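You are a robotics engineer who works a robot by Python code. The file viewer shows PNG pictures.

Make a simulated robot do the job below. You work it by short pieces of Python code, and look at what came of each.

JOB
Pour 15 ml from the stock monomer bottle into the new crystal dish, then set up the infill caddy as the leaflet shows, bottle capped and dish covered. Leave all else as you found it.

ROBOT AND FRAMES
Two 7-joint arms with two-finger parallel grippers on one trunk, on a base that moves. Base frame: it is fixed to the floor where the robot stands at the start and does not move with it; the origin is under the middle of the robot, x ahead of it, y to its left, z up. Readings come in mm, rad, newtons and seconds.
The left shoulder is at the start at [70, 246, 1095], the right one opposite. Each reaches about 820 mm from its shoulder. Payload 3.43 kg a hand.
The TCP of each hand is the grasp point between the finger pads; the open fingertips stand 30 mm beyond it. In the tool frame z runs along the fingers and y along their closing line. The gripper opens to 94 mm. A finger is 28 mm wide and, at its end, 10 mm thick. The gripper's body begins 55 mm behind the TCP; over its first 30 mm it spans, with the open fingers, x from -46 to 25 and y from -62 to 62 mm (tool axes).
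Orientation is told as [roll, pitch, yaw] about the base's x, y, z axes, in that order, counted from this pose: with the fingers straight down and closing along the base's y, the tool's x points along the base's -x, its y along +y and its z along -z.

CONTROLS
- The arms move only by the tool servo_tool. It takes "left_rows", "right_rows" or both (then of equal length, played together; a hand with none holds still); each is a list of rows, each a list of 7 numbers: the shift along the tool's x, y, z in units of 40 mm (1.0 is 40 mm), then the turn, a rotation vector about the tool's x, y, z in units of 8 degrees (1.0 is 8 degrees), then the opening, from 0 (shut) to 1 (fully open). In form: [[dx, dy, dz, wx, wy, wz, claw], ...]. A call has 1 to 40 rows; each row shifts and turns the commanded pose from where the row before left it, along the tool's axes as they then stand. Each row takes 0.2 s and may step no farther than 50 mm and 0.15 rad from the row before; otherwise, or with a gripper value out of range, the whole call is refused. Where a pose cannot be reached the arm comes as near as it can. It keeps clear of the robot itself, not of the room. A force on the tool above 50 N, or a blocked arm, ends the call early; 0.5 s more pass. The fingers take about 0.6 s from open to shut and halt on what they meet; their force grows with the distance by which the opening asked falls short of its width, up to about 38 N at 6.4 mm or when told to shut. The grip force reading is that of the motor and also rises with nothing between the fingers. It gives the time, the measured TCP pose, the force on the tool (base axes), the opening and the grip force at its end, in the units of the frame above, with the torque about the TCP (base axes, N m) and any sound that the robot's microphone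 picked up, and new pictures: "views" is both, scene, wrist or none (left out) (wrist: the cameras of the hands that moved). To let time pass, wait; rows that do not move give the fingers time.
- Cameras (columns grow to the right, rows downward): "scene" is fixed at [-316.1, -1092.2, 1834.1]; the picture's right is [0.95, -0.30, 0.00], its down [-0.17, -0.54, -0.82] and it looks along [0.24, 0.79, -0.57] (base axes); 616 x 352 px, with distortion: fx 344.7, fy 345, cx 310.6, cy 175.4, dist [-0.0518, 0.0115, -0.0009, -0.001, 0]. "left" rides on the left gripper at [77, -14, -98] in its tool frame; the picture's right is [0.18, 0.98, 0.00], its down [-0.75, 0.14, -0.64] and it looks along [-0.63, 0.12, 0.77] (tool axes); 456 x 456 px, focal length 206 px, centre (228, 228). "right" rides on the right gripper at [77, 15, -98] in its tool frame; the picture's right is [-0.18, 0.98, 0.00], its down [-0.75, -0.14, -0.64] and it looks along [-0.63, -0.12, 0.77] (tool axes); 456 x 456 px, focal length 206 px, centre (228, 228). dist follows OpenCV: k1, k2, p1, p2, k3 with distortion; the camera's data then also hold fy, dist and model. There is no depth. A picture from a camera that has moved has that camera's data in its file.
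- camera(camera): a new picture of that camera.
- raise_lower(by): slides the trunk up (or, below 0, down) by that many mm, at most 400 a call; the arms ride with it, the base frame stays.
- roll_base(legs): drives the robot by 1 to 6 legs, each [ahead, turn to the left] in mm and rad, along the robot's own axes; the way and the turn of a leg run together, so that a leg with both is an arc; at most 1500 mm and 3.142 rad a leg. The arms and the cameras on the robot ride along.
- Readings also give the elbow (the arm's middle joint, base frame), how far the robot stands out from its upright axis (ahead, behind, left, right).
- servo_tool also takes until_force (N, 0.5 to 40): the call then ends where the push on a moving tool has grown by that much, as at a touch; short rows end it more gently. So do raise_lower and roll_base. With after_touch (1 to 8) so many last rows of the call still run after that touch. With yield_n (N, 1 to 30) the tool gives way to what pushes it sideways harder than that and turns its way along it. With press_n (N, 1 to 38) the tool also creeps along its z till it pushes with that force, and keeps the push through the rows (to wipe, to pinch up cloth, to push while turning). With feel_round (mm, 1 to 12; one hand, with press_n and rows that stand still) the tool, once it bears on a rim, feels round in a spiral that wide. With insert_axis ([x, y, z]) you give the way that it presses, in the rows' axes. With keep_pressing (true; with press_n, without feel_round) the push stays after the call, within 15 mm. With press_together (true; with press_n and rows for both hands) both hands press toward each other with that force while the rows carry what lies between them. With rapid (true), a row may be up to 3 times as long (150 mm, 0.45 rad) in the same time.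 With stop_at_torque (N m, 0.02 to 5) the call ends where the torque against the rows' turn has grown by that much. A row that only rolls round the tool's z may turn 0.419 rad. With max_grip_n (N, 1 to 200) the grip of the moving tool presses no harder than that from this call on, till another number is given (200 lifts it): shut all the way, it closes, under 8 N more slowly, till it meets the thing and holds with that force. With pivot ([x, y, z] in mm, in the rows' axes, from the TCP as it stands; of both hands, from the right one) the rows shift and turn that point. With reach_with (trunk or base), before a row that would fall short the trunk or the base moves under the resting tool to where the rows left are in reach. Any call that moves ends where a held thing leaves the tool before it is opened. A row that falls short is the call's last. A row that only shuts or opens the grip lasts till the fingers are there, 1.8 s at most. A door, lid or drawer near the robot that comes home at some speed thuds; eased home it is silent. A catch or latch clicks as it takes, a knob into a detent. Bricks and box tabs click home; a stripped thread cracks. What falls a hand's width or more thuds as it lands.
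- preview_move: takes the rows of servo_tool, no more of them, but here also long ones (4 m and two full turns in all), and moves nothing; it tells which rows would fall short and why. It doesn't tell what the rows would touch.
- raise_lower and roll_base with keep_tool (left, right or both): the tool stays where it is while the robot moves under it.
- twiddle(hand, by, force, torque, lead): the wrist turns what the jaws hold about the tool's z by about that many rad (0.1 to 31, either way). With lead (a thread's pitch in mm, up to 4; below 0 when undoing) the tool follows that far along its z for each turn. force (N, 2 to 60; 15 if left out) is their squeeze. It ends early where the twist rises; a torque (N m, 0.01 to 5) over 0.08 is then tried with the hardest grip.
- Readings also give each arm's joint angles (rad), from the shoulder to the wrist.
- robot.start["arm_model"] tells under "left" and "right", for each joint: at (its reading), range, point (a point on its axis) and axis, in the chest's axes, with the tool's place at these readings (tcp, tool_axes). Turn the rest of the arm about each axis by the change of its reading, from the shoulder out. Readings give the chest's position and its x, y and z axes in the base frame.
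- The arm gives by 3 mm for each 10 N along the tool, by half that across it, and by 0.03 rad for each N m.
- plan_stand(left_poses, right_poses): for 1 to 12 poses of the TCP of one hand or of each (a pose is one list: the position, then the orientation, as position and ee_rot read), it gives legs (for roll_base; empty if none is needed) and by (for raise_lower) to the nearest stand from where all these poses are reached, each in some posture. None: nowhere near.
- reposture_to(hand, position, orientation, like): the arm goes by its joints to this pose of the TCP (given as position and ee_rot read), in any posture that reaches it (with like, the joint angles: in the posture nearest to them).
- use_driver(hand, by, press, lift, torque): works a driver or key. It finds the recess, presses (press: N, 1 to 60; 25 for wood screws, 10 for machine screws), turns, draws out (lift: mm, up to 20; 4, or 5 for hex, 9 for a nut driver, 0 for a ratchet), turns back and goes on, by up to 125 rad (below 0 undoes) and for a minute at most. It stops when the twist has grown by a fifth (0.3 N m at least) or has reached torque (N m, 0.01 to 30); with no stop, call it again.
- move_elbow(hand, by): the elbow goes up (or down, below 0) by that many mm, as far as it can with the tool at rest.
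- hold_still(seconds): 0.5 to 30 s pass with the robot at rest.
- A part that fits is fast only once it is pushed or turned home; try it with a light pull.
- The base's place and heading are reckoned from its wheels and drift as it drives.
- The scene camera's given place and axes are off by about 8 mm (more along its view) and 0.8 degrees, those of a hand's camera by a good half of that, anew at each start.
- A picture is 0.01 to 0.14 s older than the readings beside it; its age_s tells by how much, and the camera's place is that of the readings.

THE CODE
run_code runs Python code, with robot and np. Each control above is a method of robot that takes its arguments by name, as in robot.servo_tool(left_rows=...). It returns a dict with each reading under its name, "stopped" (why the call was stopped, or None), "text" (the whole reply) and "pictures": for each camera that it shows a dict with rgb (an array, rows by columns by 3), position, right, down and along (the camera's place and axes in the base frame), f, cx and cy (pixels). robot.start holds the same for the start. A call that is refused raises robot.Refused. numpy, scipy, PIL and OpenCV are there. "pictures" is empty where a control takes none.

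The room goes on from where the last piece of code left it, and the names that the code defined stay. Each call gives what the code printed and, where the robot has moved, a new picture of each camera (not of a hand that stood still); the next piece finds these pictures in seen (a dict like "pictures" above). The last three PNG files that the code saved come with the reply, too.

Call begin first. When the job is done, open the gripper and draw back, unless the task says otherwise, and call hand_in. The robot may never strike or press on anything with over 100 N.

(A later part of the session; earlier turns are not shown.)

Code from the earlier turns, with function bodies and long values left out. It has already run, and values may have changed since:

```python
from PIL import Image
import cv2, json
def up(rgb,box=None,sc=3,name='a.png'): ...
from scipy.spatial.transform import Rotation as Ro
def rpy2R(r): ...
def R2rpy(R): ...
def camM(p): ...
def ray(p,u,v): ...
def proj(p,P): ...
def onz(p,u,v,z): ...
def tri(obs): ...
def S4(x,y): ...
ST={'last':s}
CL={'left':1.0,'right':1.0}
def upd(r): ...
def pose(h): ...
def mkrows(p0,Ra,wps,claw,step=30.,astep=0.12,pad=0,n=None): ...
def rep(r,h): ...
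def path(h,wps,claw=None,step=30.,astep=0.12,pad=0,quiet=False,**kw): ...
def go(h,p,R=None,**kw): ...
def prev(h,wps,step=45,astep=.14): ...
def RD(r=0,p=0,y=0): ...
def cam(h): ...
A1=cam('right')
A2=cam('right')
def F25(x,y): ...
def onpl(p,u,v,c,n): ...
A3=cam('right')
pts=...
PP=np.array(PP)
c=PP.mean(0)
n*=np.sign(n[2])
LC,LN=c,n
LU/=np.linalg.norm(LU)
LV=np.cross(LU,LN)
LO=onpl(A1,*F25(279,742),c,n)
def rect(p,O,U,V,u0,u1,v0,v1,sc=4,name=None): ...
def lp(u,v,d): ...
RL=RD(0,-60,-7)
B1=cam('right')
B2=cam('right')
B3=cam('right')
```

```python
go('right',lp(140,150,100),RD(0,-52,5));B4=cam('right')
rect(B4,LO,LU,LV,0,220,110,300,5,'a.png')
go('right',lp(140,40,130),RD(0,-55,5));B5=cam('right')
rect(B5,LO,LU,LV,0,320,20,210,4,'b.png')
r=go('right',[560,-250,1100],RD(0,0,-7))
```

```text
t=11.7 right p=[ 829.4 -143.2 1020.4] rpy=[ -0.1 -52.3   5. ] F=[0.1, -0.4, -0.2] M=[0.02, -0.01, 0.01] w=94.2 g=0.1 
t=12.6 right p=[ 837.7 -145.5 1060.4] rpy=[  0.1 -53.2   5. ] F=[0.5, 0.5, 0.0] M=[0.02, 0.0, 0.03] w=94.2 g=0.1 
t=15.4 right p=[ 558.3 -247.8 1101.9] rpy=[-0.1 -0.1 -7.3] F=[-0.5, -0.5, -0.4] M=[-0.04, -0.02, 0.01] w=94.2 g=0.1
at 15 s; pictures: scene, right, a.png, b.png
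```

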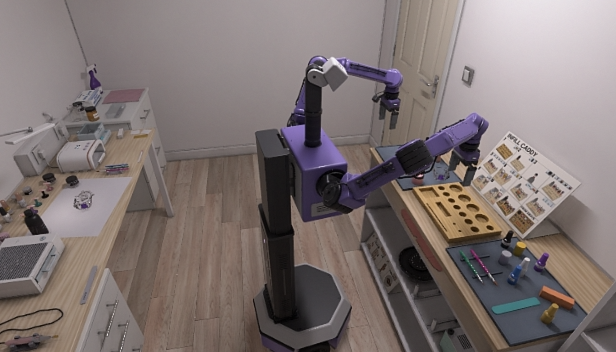

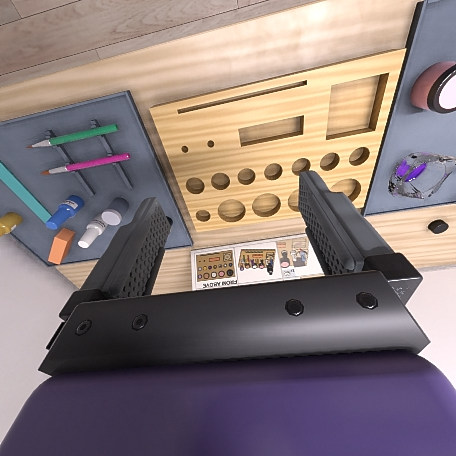

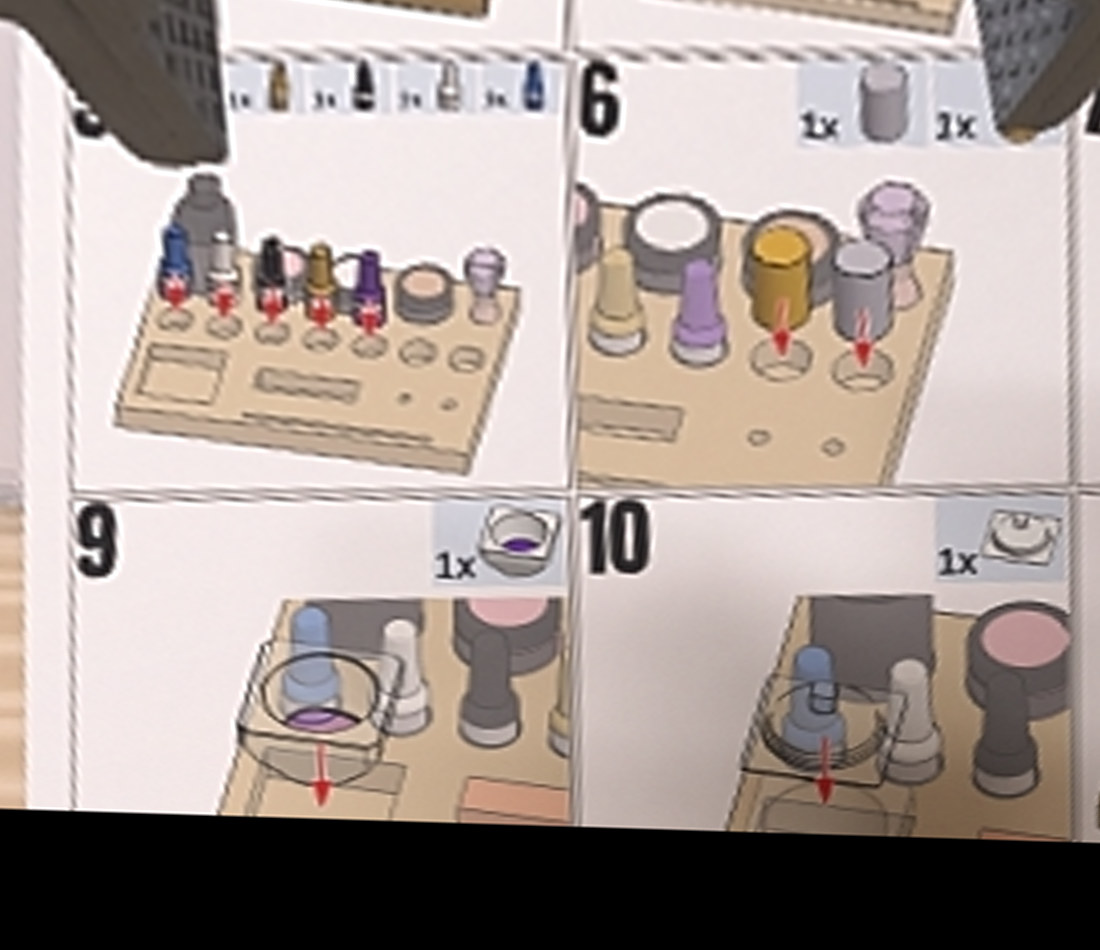

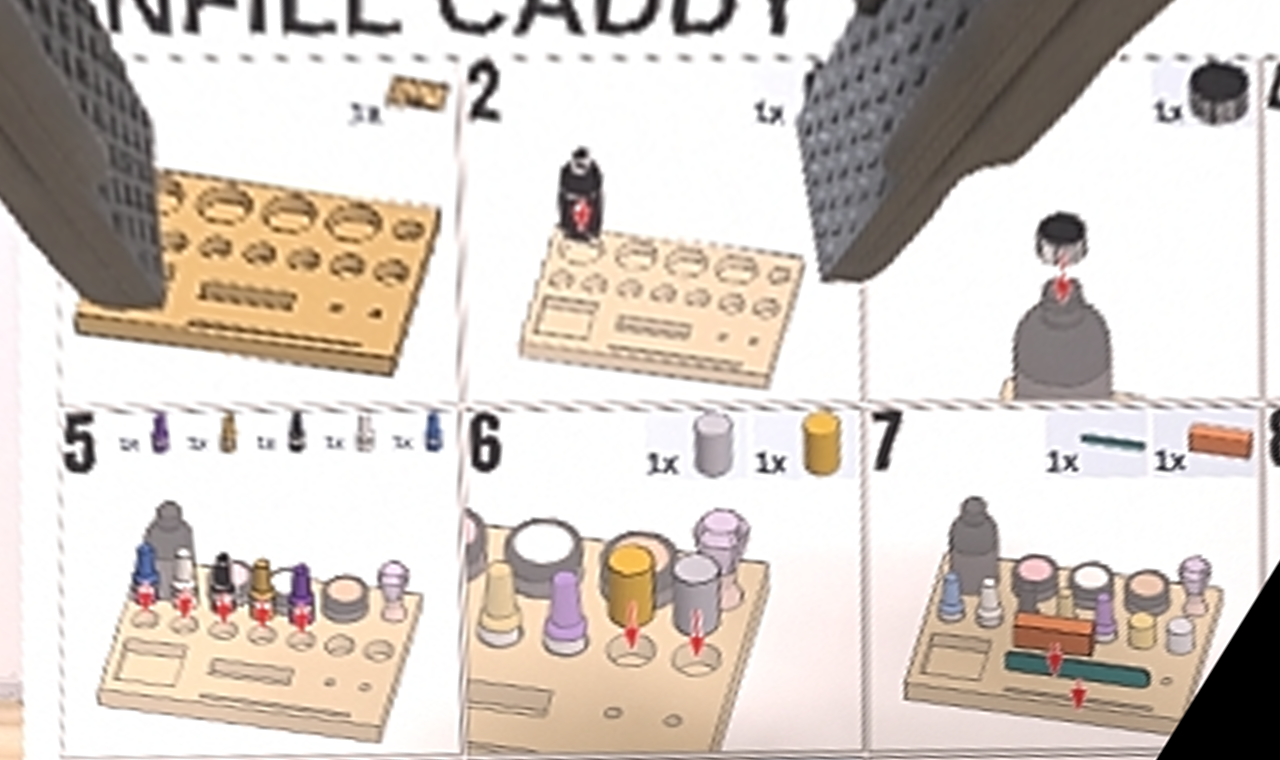

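```python
C1=cam('right')
r=go('left',[640,130,1130],RD(0,-25,-7));C2=cam('left')
r=go('right',[600,-560,1100],RD(0,-25,-20));C3=cam('right')
def show(p,name,sc=2.5,box=None):
    # picture turned by 180 deg, box in turned coordinates
    up(p['rgb'][::-1,::-1].copy(),box,sc,name)
show(C2,'a.png',3,(0,156,456,456));show(C3,'b.png',3,(0,156,456,456))
```

```text
t=17.2 left p=[ 640.4  128.8 1131.4] rpy=[  0.1 -24.9  -6.9] F=[-0.6, -0.1, -0.4] M=[-0.02, -0.03, -0.04] w=94.1 g=0.0 
t=20.0 right p=[ 601.3 -563.1 1101.1] rpy=[  0.1 -25.2 -19.7] F=[1.0, 0.4, 0.4] M=[-0.01, -0.01, 0.0] w=94.2 g=0.2
at 20 s; pictures: scene, right, left, a.png, b.png
```

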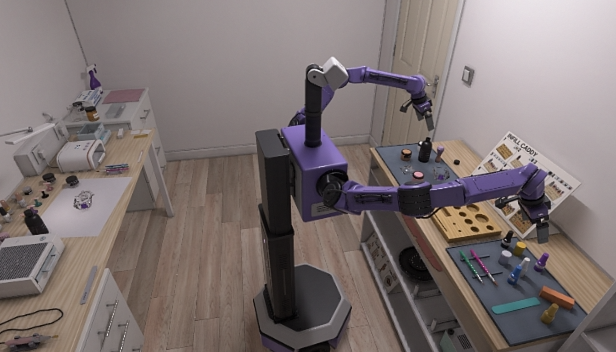

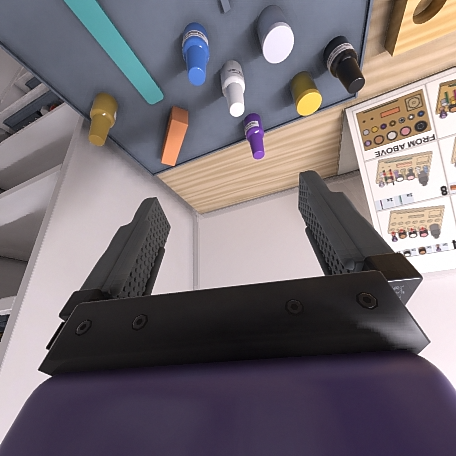

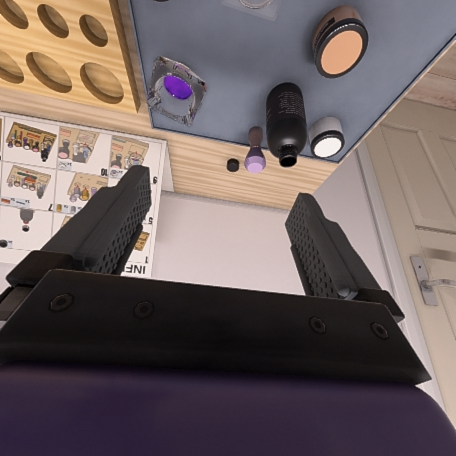

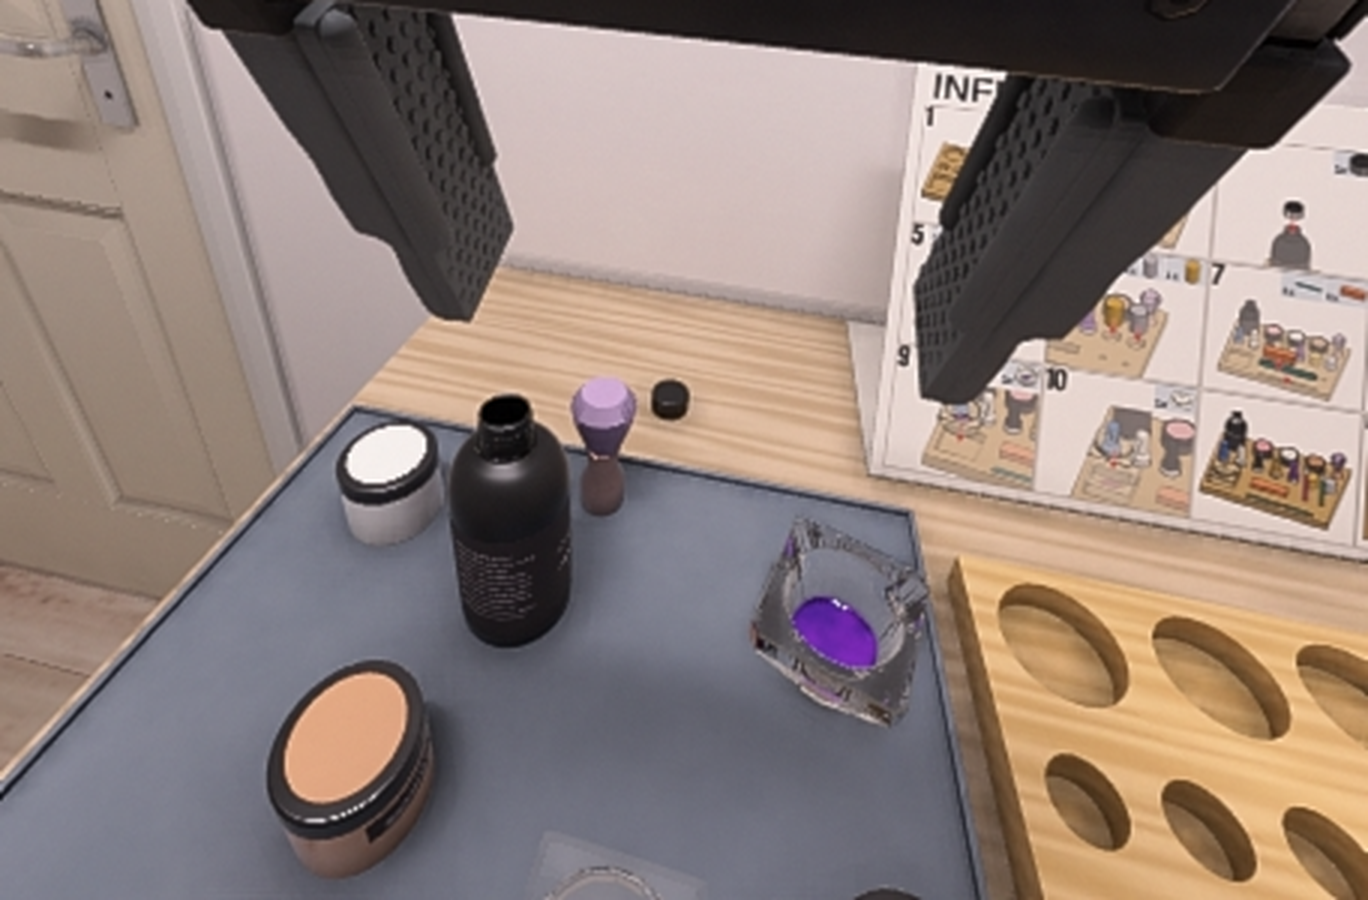

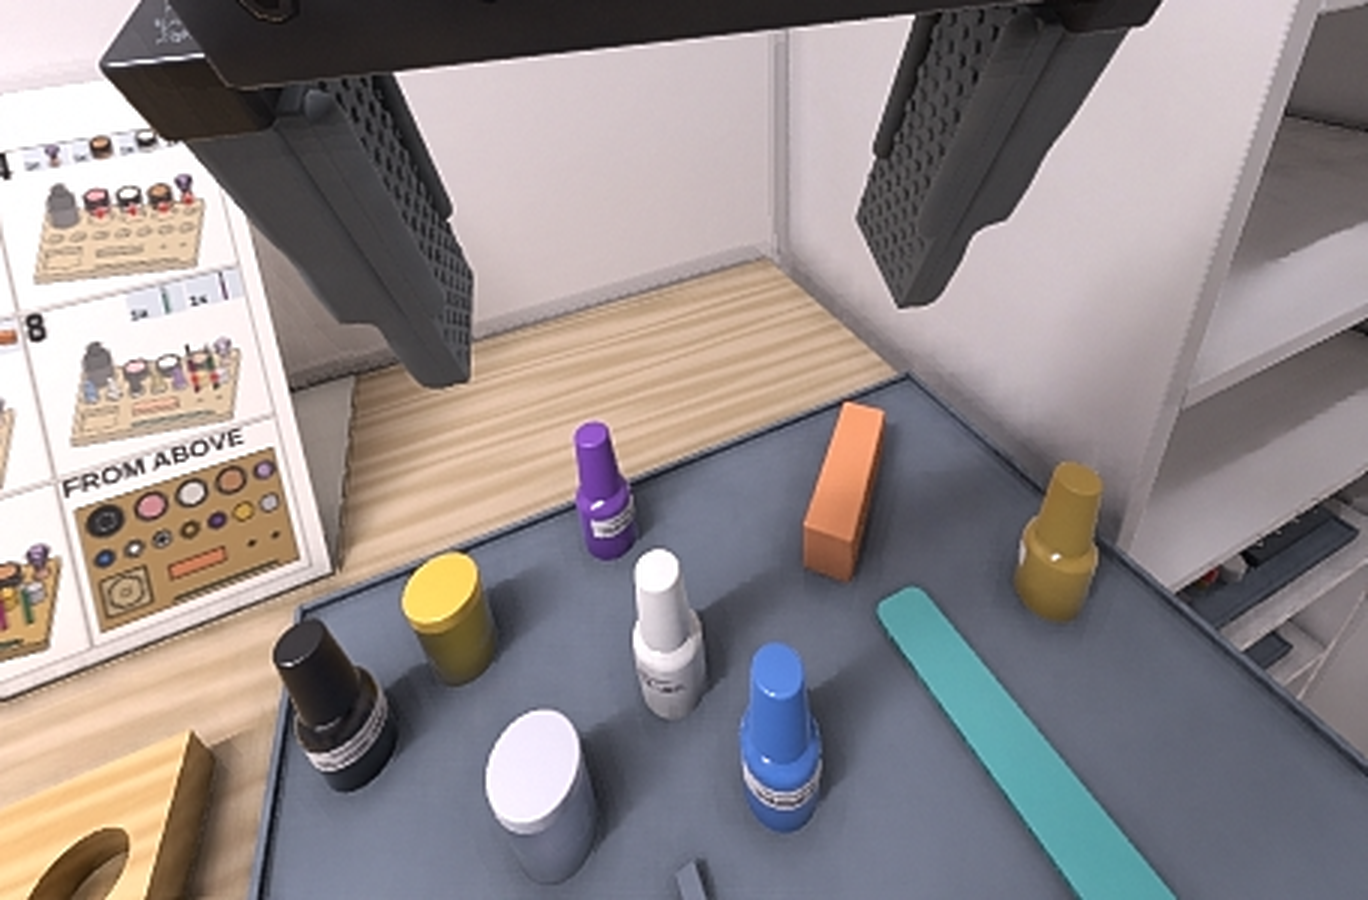

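```python
r=go('right',[400,-250,1130],RD(0,15,0));D1=cam('right')
r=go('left',[400,200,1130],RD(0,15,0));D2=cam('left')
show(D1,'a.png');show(D2,'b.png')
print(r['text'])
```

```text
t=23.2 right p=[ 400.1 -247.5 1129. ] rpy=[-0.2 14.8 -0.4] F=[0.6, 0.3, 0.6] M=[-0.02, -0.02, -0.01] w=94.2 g=0.0 
t=25.7 left p=[ 400.5  202.4 1130. ] rpy=[ 0.  14.6 -0.1] F=[-0.6, -0.2, 0.0] M=[-0.04, -0.01, -0.01] w=94.1 g=0.1 
time: 25.7
left_position: [400.5, 202.4, 1130.0]
left_ee_rot: [0.0, 0.255, -0.001]
left_wrist_force: [-0.6, -0.2, 0.0]
left_moment: [-0.04, -0.01, -0.01]
left_grip_width: 94.1
left_gripper_force: 0.1
left_joint angles: [2.965, 0.361, 0.4, 1.78, 0.326, -1.927, 1.066]
left_elbow: [145.2, 338.3, 1356.1]
right_position: [401.3, -246.2, 1128.4]
right_ee_rot: [-0.001, 0.258, -0.007]
right_wrist_force: [0.0, 0.2, -0.4]
right_moment: [-0.04, 0.01, 0.0]
right_grip_width: 94.2
right_gripper_force: 0.1
right_joint angles: [2.798, 0.75, 0.675, 1.792, 0.14, -2.196, 1.433]
right_elbow: [167.9, -429.7, 1300.0]
left joints allow a turn about the tool's z of: [5.411, -1.92]
trunk travel left (down, up): [-673.0, 167.0]
robot x, y, heading: [-1.1, -2.7, -0.002]
stands out: [511.0, 272.0, 410.0, 510.0]
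chest position: [-0.7, 0.4, 1093.7]
chest axes: [[1.0, 0.0, -0.0002], [0.0, 1.0, -0.0002], [0.0002, 0.0002, 1.0]]
at 26 s; pictures: scene, right, left, a.png, b.png
```

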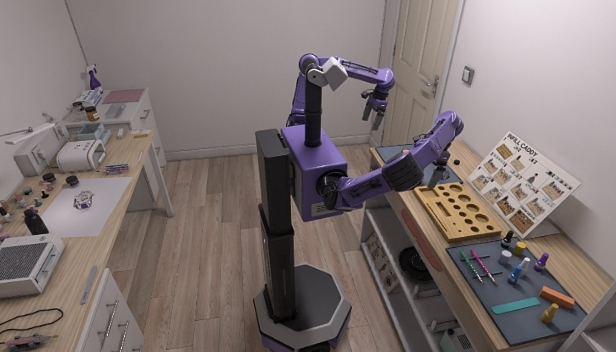

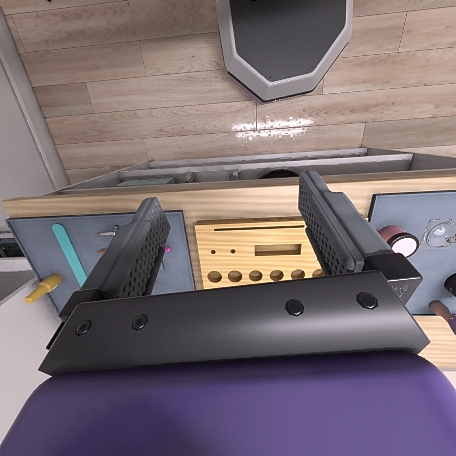

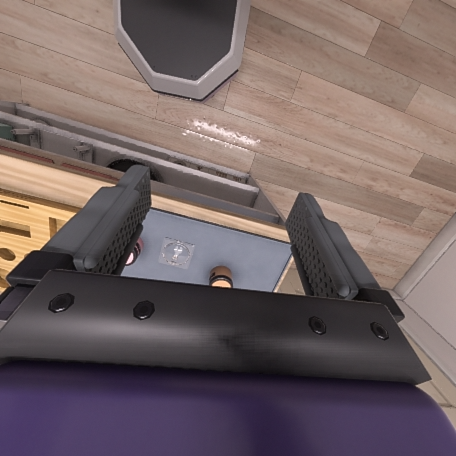

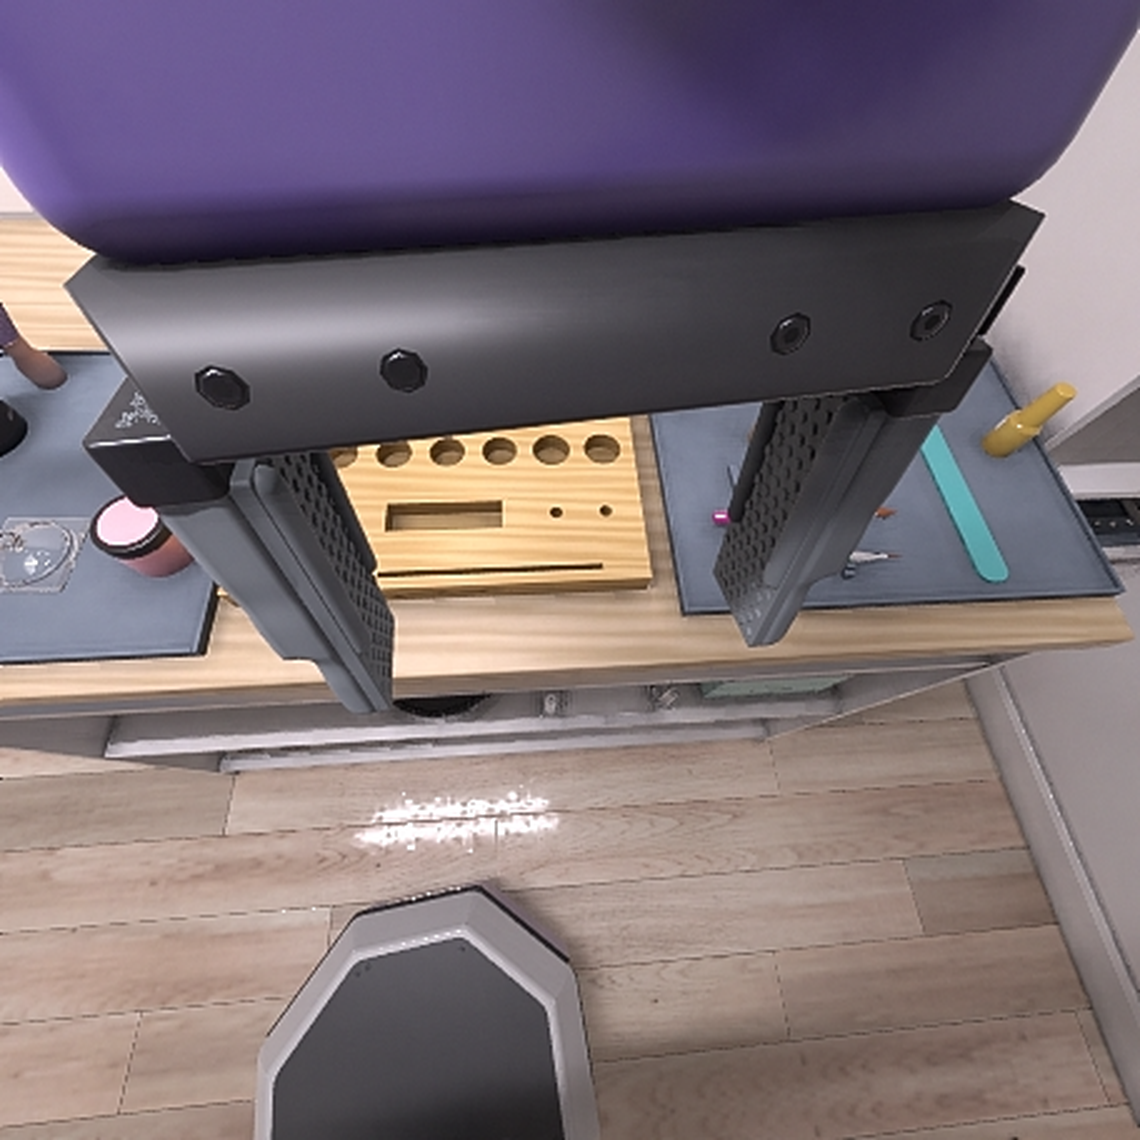

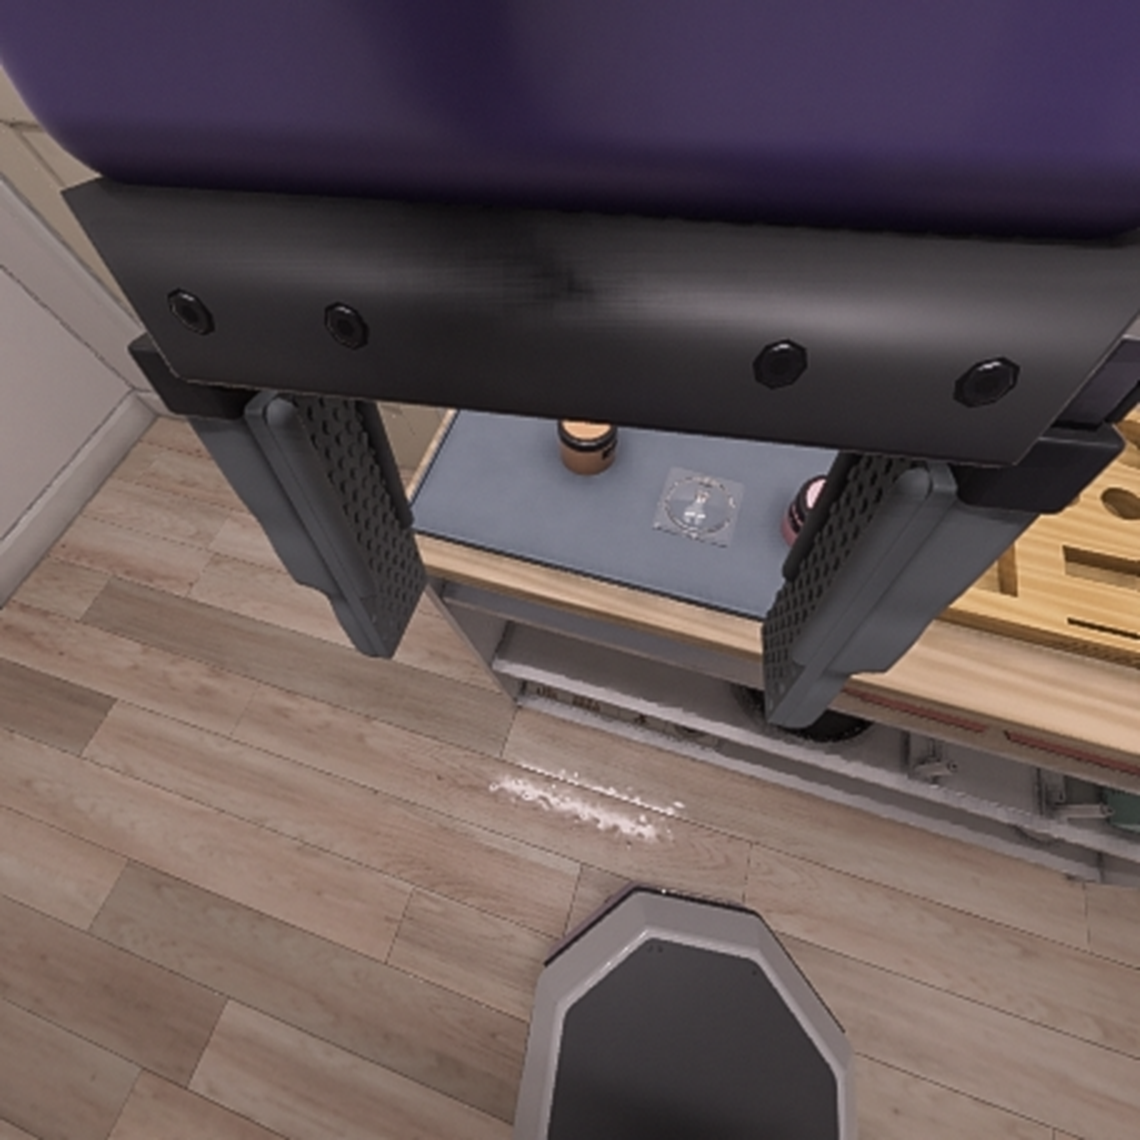

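```python
print('base corner L',tri([(D1,*F25(355,914)),(D2,*F25(637,885))]))
print('base corner R',tri([(D1,*F25(480,886)),(D2,*F25(757,910))]))
print('foot L',tri([(D1,*F25(222,772)),(D2,*F25(517,705))]))
print('foot R',tri([(D1,*F25(768,738)),(D2,*F25(1100,882))]))
print('shelf L',tri([(D1,*F25(106,755)),(D2,*F25(492,668))]))
for p,q in [(D1,(0,706)),(D1,(1131,638)),(D1,(600,672)),(D2,(1130,735)),(D2,(425,558))]: print(onz(p,*F25(*q),840))
print(onz(D1,*F25(968,690),0),onz(D1,*F25(1140,1100),0))
```

```text
base corner L (array([254.509,  98.136, 196.148]), array([0.056, 0.056]))
base corner R (array([ 253.775, -109.607,  179.46 ]), array([0.169, 0.169]))
foot L (array([539.633, 392.223,  84.807]), array([2.438, 2.438]))
foot R (array([ 403.889, -741.123,   99.966]), array([0.963, 0.963]))
shelf L (array([543.078, 392.944, 394.531]), array([2.481, 2.481]))
[491.615 143.965 840.   ]
[ 390.473 -755.694  840.   ]
[ 440.549 -295.398  840.   ]
[ 470.847 -182.557  840.   ]
[528.563 368.529 840.   ]
[  426.415 -1328.626     0.   ] [ -336.954 -1257.163     0.   ]
at 26 s; pictures: none, as the robot has not moved
```

```python
TH=np.radians(-7);EX=np.array([np.cos(TH),np.sin(TH),0]);EY=np.array([-np.sin(TH),np.cos(TH),0])
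def toB(P): P=np.array(P,float);return np.array([P@EX,P@EY,P[2]])
def frB(X,Y,Z): return X*EX+Y*EY+np.array([0,0,Z])
def F3(x,y): return (455.5-(x+.5)/3,455.5-156-(y+.5)/3)
for n,q in dict(bottle=(518,605),white=(395,515),tan=(360,820),duster=(602,500),cap=(670,405),dish=(835,650),matfar=(912,512)).items(): print(n,toB(onz(C2,*F3(*q),843)))
for n,q in dict(black=(355,760),yellow=(462,660),purple=(610,540),white=(675,695),blue=(785,805),silver=(555,845),buffer=(845,510),gold=(1052,595),fileend=(900,600),matfar=(910,375),shelf=(1120,545),shelfb=(770,258)).items(): print(n,toB(onz(C3,*F3(*q),843)))
for n,q in dict(h1=(345,189),hdust=(203,216),c1=(150,108),c2=(405,49),hb=(185,149),g1=(27,147),g2=(116,128)).items(): print(n,toB(onz(C1,*q,866)))
```

```text
bottle [707.394 290.085 843.   ]
white [742.779 384.956 843.   ]
tan [611.164 317.136 843.   ]
duster [782.592 264.947 843.   ]
cap [878.955 238.311 843.   ]
dish [721.183 118.635 843.   ]
matfar [821.192  62.887 843.   ]
black [ 752.537 -346.067  843.   ]
yellow [ 774.976 -392.135  843.   ]
purple [ 805.814 -475.748  843.   ]
white [ 718.066 -480.684  843.   ]
blue [ 664.977 -505.821  843.   ]
silver [ 690.243 -420.214  843.   ]
buffer [ 764.761 -605.303  843.   ]
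gold [ 680.902 -666.618  843.   ]
fileend [ 710.089 -598.717  843.   ]
matfar [ 839.127 -715.642  843.   ]
shelf [ 685.069 -720.319  843.   ]
shelfb [1041.251 -713.366  843.   ]
h1 [733.051  11.366 866.   ]
hdust [ 743.521 -260.264  866.   ]
c1 [ 544.005 -283.41   866.   ]
c2 [543.677  50.346 866.   ]
hb [ 608.528 -253.023  866.   ]
g1 [ 557.986 -499.15   866.   ]
g2 [ 559.042 -344.977  866.   ]
at 26 s; pictures: none, as the robot has not moved
```

```python
r=upd(robot.roll_base(legs=[[0,np.radians(-52)],[162,0],[0,np.radians(45)],[40,0]]))
print(r['text'])
D1=cam('right');D2=cam('left');show(D1,'a.png');show(D2,'b.png')
```

```text
time: 33.0
left_position: [563.2, 11.6, 1129.3]
left_ee_rot: [0.0, 0.257, -0.129]
left_wrist_force: [0.1, -0.6, 0.2]
left_moment: [-0.01, 0.03, -0.01]
left_grip_width: 94.1
left_gripper_force: 0.2
left_joint angles: [2.958, 0.374, 0.412, 1.778, 0.319, -1.936, 1.082]
left_elbow: [327.3, 183.3, 1355.8]
right_position: [503.5, -433.9, 1128.2]
right_ee_rot: [0.002, 0.262, -0.135]
right_wrist_force: [-0.4, -0.3, -0.6]
right_moment: [-0.02, 0.04, -0.01]
right_grip_width: 94.2
right_gripper_force: 0.0
right_joint angles: [2.798, 0.747, 0.67, 1.789, 0.145, -2.197, 1.429]
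right_elbow: [248.7, -583.5, 1300.0]
trunk travel left (down, up): [-673.0, 167.0]
robot x, y, heading: [137.1, -140.3, -0.13]
stands out: [512.0, 272.0, 413.0, 510.0]
chest position: [137.6, -136.9, 1093.2]
chest axes: [[0.9918, -0.1281, -0.0011], [0.1281, 0.9918, 0.0], [0.0011, -0.0002, 1.0]]
at 33 s; pictures: scene, right, left, a.png, b.png
```

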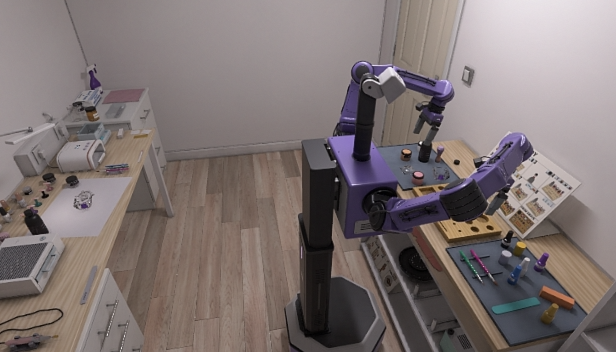

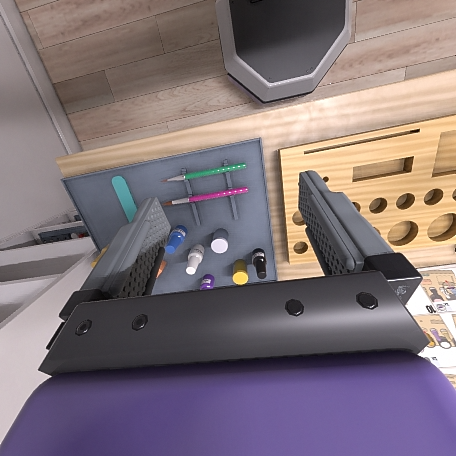

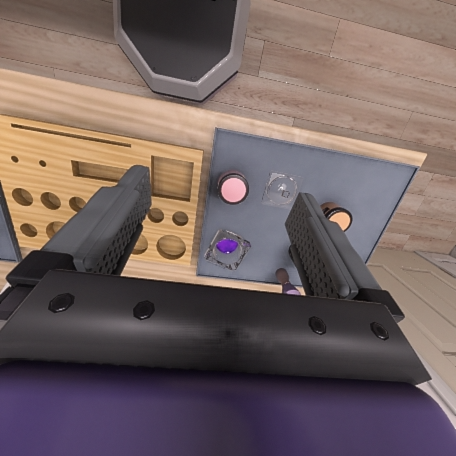

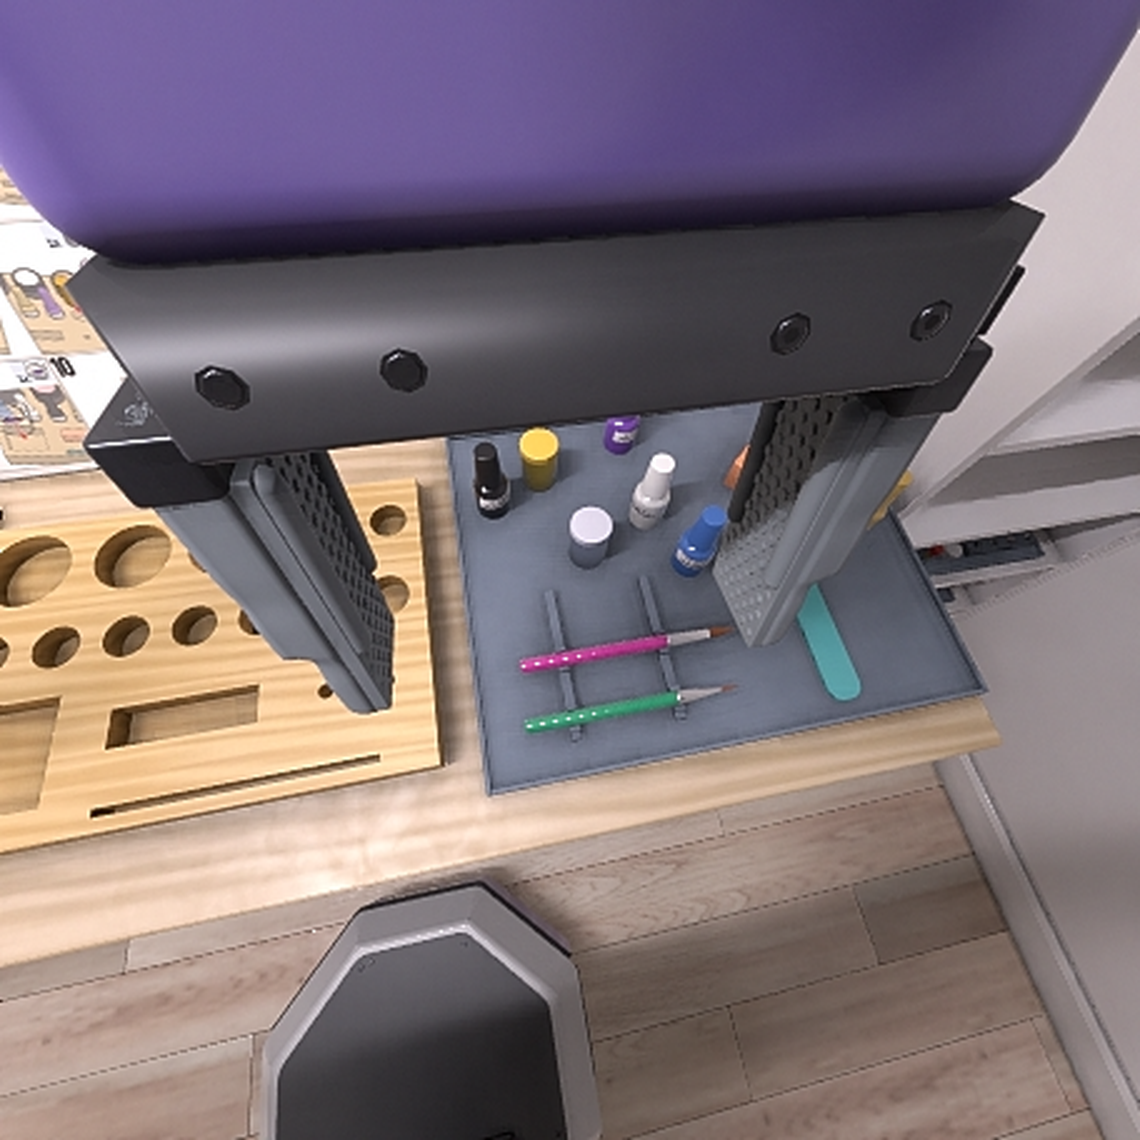

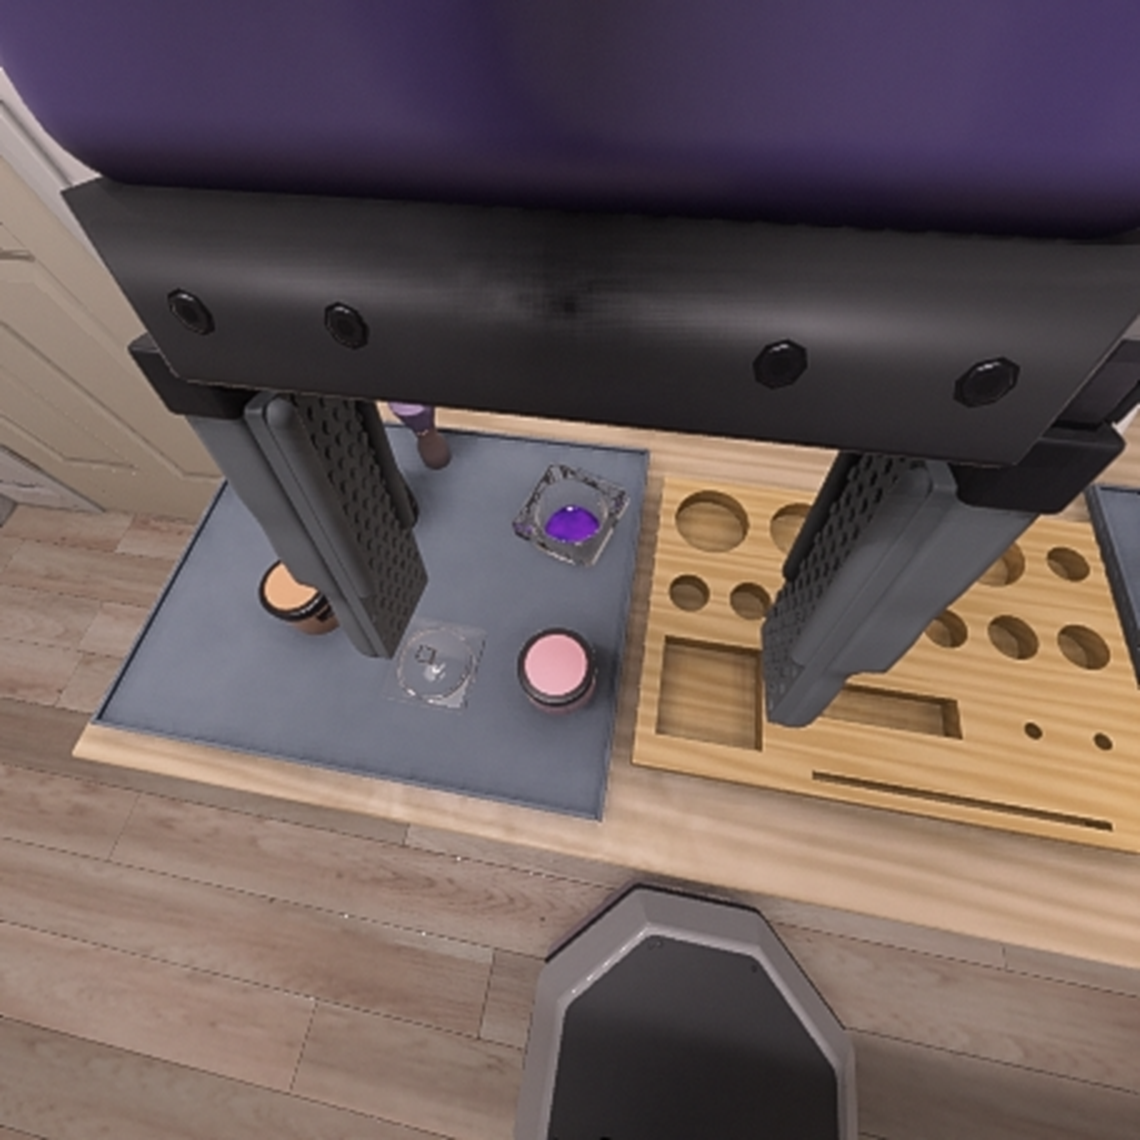

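```python
for p,q in [(D1,(0,968)),(D1,(998,743)),(D2,(73,755)),(D2,(1140,976))]: print(toB(onz(p,*F25(*q),840)))
print('base',toB(tri([(D1,*F25(355,914)),(D2,*F25(637,885))])[0]),toB(tri([(D1,*F25(480,884)),(D2,*F25(757,910))])[0]))
print(toB([137.1,-140.3,0]))
```

```text
[481.319 -15.964 840.   ]
[ 483.447 -707.831  840.   ]
[478.129 467.916 840.   ]
[ 474.753 -272.964  840.   ]
base [407.921 -22.816 210.249] [ 407.011 -228.083  192.266]
[ 153.176 -122.546    0.   ]
at 33 s; pictures: none, as the robot has not moved
```

```python
r=upd(robot.roll_base(legs=[[25,0]]));print(r['stopped'],r['robot x, y, heading'])
go('right',frB(640,-150,1020),RD(0,5,-7))
ims=[]
for i in range(3):
    r=upd(robot.servo_tool(right_rows=[[0,0,0,0,0,0,1]]*2));rep(r,'right');ims.append(cam('right'))
for i in range(4):
    r=upd(robot.servo_tool(right_rows=[[0,.5,0,0,0,0,1]]));rep(r,'right')
    r=upd(robot.servo_tool(right_rows=[[0,-.5,0,0,0,0,1]]));rep(r,'right');ims.append(cam('right'))
g0=cv2.cvtColor(ims[0]['rgb'],cv2.COLOR_RGB2GRAY).astype(np.float32)[20:160,60:400]
for p in ims:
    g=cv2.cvtColor(p['rgb'],cv2.COLOR_RGB2GRAY).astype(np.float32)[20:160,60:400]
    W=np.eye(2,3,dtype=np.float32);_,W=cv2.findTransformECC(g0,g,W,cv2.MOTION_TRANSLATION)
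    X=onz(ims[0],228,90,866)
    print(W[:,2],'pred',proj(p,X)[0]-[228,90],p['position'])
```

```text
None [161.4, -139.5, -0.13]
t=36.9 right p=[ 617.7 -226.2 1018.5] rpy=[ 0.1  5.1 -7.2] F=[0.4, 0.2, -0.2] M=[0.04, -0.04, 0.02] w=94.2 g=0.1 
t=37.5 right p=[ 617.7 -226.3 1018.4] rpy=[ 0.2  5.  -7.2] F=[-0.4, 0.0, 0.6] M=[-0.02, -0.02, -0.01] w=94.2 g=0.0 
t=38.0 right p=[ 617.8 -226.2 1018.4] rpy=[ 0.2  5.  -7.2] F=[0.1, -0.6, -0.2] M=[-0.02, 0.01, 0.0] w=94.2 g=0.1 
t=38.5 right p=[ 617.8 -226.2 1018.4] rpy=[ 0.2  5.  -7.2] F=[-0.5, 0.2, 0.0] M=[0.03, 0.01, 0.03] w=94.2 g=0.2 
t=39.4 right p=[ 621.4 -207.2 1018.1] rpy=[ 0.   5.  -7.2] F=[-0.3, -0.3, -0.1] M=[0.0, -0.01, -0.01] w=94.2 g=0.1 
t=40.3 right p=[ 619.1 -226.9 1017.3] rpy=[ 0.1  5.  -7.2] F=[0.4, 0.0, -0.9] M=[0.02, 0.01, 0.01] w=94.2 g=0.1 
t=41.0 right p=[ 620.1 -204.6 1017.3] rpy=[-0.1  5.1 -7.2] F=[-0.7, 0.0, -0.1] M=[-0.01, -0.01, 0.01] w=94.2 g=0.0 
t=41.8 right p=[ 617.9 -228.  1016.9] rpy=[ 0.1  5.  -7.2] F=[0.0, 0.4, -0.4] M=[0.02, 0.0, -0.01] w=94.2 g=0.0 
t=42.7 right p=[ 619.4 -207.5 1018.6] rpy=[-0.1  5.  -7.2] F=[0.1, -0.3, 0.2] M=[0.0, 0.0, 0.02] w=94.2 g=0.0 
t=43.5 right p=[ 617.3 -226.9 1018.3] rpy=[ 0.1  5.  -7.2] F=[0.0, 0.8, 0.4] M=[-0.02, 0.02, 0.01] w=94.2 g=0.0 
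t=44.3 right p=[ 619.2 -206.2 1019.4] rpy=[-0.2  5.  -7.2] F=[-0.3, 0.5, 0.1] M=[-0.03, 0.05, 0.0] w=94.2 g=0.2 
t=45.1 right p=[ 618.  -228.  1018.1] rpy=[ 0.1  5.  -7.2] F=[0.9, 0.3, -0.4] M=[-0.03, 0.01, 0.0] w=94.2 g=0.0 
[0. 0.] pred [ 0.013 -0.05 ] [ 552.3 -203.2 1122.4]
[ 0.001 -0.03 ] pred [-0.083 -0.083] [ 552.4 -203.1 1122.4]
[ 0.027 -0.052] pred [-0.058 -0.083] [ 552.4 -203.1 1122.4]
[ 0.429 -0.321] pred [-0.317 -0.49 ] [ 553.7 -203.2 1121.4]
[ 1.334 -0.23 ] pred [1.018 0.813] [ 552.1 -203.8 1120.8]
[0.265 0.69 ] pred [0.152 1.393] [ 551.6 -202.8 1123.1]
[ 0.868 -0.605] pred [ 0.075 -0.385] [ 553.1 -203.6 1121.4]
at 45 s; pictures: scene, right, left
```

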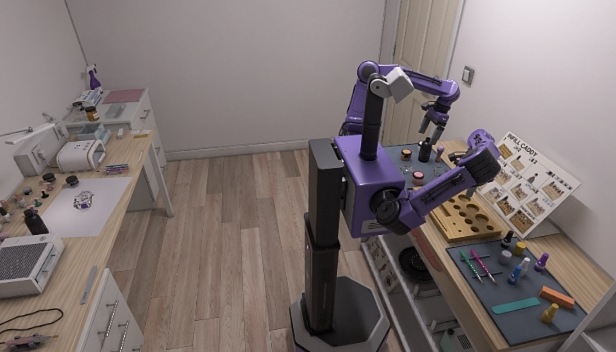

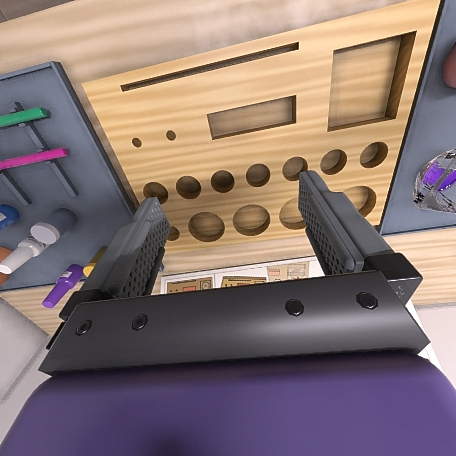

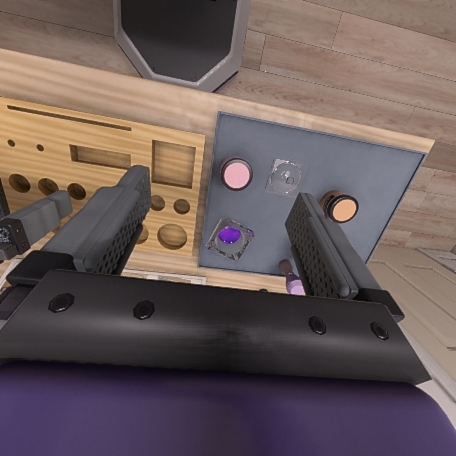

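```python
RB=np.array([EX,EY,[0,0,1.]])  # base->bench
CAL={'left':np.zeros(6),'right':np.zeros(6)}
CMD={}
def pose(h):
    r=ST['last']; return RB@np.array(r[h+'_position'],float),RB@rpy2R(r[h+'_ee_rot'])
def sync(h=None):
    for k in ([h] if h else ['left','right']): CMD[k]=pose(k)
def force(h,r=None): r=r or ST['last'];return RB@np.array(r[h+'_wrist_force'])
def rep(r,h):
    p=RB@np.array(r[h+'_position']);R=RB@rpy2R(r[h+'_ee_rot'])
    extra=[l for l in r['text'].split('\n') if any(w in l.lower() for w in('sound','heard','click','thud','short','micro'))]
    print(f"t={r['time']:.1f} {h} p={p.round(1)} rpy={np.degrees(R2rpy(R)).round(1)} F={force(h,r).round(1)} M={(RB@r[h+'_moment']).round(2)} w={r[h+'_grip_width']} g={r[h+'_gripper_force']}", ('STOP: '+str(r['stopped'])) if r['stopped'] else '',*extra)
def path(h,wps,claw=None,step=30.,astep=0.12,pad=0,quiet=False,n=None,**kw):
    if claw is not None: CL[h]=claw
    p,R=CMD[h]; rows=mkrows(p,R,wps,CL[h],step,astep,pad,n)
    for w in wps:
        p=np.array(w[0],float);R=w[1] if w[1] is not None else R
    while rows:
        r=upd(robot.servo_tool(**{h+'_rows':rows[:40]},**kw)); rows=rows[40:]
        if r['stopped']: break
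    pm,Rm=pose(h)
    if r['stopped'] or np.linalg.norm(pm-p)>4 or Ro.from_matrix(Rm.T@R).magnitude()>0.03:
        if not r['stopped']: print('  off target by',(pm-p).round(1),np.degrees(Ro.from_matrix(Rm.T@R).magnitude()).round(1));quiet=False
        sync(h)
    else: CMD[h]=(p,R)
    if not quiet or r['stopped']: rep(r,h)
    return r
def go(h,p,R=None,**kw): return path(h,[(p,R)],**kw)
def rel(h,d,**kw): return go(h,CMD[h][0]+np.array(d,float),None,**kw)
def prev(h,wps,step=45,astep=.14):
    p,R=CMD[h]; rows=mkrows(p,R,wps,CL[h],step,astep)
    if len(rows)>40: rows=mkrows(p,R,wps,CL[h],120,.3)
    r=robot.preview_move(**{h+'_rows':rows}); print(r['text']); return 'every row' in r['text']
def cor(p,c=None):
    c=CAL[p['h']] if c is None else c
    M=p['M0'];q=dict(p);q['position']=p['p0']+M.T@c[:3];M=Ro.from_rotvec(c[3:]).as_matrix()@M
    q['right'],q['down'],q['along']=M;return q
def wrap(p,h):
    q=dict(p);M=camM(p)@RB.T;u,_,vt=np.linalg.svd(M);q['M0']=u@vt;q['p0']=RB@np.array(p['position'],float);q['h']=h
    q['tp'],q['tR']=pose(h);return cor(q)
def cam(h):
    p=robot.camera(camera=h)['pictures'][h]
    return wrap(p,h)
sync()
go('left',[560,250,1130],RD(0,0,0))
VR=[]
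views=[([660,-150,1020],RD(0,5,0)),([700,-60,1000],RD(0,0,20)),([690,-220,980],RD(0,0,-20)),([620,-120,960],RD(0,20,0)),([740,-130,1000],RD(0,-15,0)),
([650,-40,1000],RD(0,10,50)),([640,-30,1010],RD(0,10,85)),([680,-100,960],RD(0,0,40)),([660,-230,1000],RD(0,10,-50)),([640,-240,1000],RD(0,10,-85)),([700,-150,1080],RD(0,0,-30)),([680,-150,940],RD(0,0,0))]
for p,R in views:
    go('right',p,R,pad=1);VR.append(cam('right'))
Image.fromarray(np.vstack([np.hstack([v['rgb'][:300] for v in VR[i:i+4]]) for i in (0,4,8)])).save('a.png')
```

```text
t=47.0 left p=[ 560.1  250.  1129.4] rpy=[-0.3 -0.1  0.2] F=[-0.6  0.3 -0.1] M=[-0.01  0.03  0.  ] w=94.1 g=0.1 
t=48.0 right p=[ 660.2 -149.2 1019.3] rpy=[-0.1  5.1  0.4] F=[ 0.7 -0.   0.2] M=[-0.03 -0.   -0.01] w=94.2 g=0.0 
t=49.5 right p=[ 701.3  -57.7 1000.6] rpy=[-0.2  0.3 20.2] F=[ 0.4 -0.3 -0.2] M=[ 0.03 -0.02  0.  ] w=94.2 g=0.1 
t=51.4 right p=[ 690.1 -219.7  982.5] rpy=[ -0.3  -0.3 -20. ] F=[0.3 0.  0.2] M=[-0.05 -0.01 -0.01] w=94.2 g=0.1 
t=53.0 right p=[ 619.4 -120.1  960.6] rpy=[-0.5 20.   0.2] F=[-0.6 -0.3  0.2] M=[ 0.02 -0.02 -0.03] w=94.2 g=0.1 
t=54.7 right p=[ 739.8 -128.3 1000.7] rpy=[ -0.  -14.8   0.1] F=[ 0.6 -0.1 -0.2] M=[ 0.01  0.03 -0.01] w=94.2 g=0.0 
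t=57.0 right p=[ 650.8  -38.6 1000.9] rpy=[-0.2 10.3 50.1] F=[-0.3  0.2 -0.7] M=[-0.01  0.05  0.  ] w=94.2 g=0.0 
t=58.7 right p=[ 639.3  -29.6 1009.1] rpy=[ 0.1 10.4 85.3] F=[0.5 0.5 0.6] M=[ 0.   -0.02  0.  ] w=94.2 g=0.1 
t=60.7 right p=[680.3 -99.1 959.8] rpy=[-0.1  0.4 40.2] F=[-0.3 -0.3 -0.3] M=[-0.01  0.04 -0.01] w=94.2 g=0.1 
t=64.2 right p=[ 659.2 -230.1 1000. ] rpy=[ -0.2   9.9 -49.8] F=[-0.6  0.5  0. ] M=[-0.01  0.01 -0.02] w=94.2 g=0.1 
t=65.9 right p=[ 638.5 -240.1 1000.7] rpy=[ -0.2   9.9 -85.1] F=[ 0.8  0.1 -0.3] M=[ 0.04 -0.01 -0.02] w=94.2 g=0.1 
t=68.2 right p=[ 698.8 -149.5 1079.5] rpy=[ -0.5   0.1 -29.8] F=[-0.6 -0.6  0.8] M=[-0.04  0.06  0.01] w=94.2 g=0.0 
t=69.9 right p=[ 680.2 -150.9  939.4] rpy=[-0.3  0.2  0.2] F=[ 0.  -0.1  0.7] M=[ 0.01 -0.02  0.01] w=94.2 g=0.0
at 70 s; pictures: scene, right, left, a.png
```

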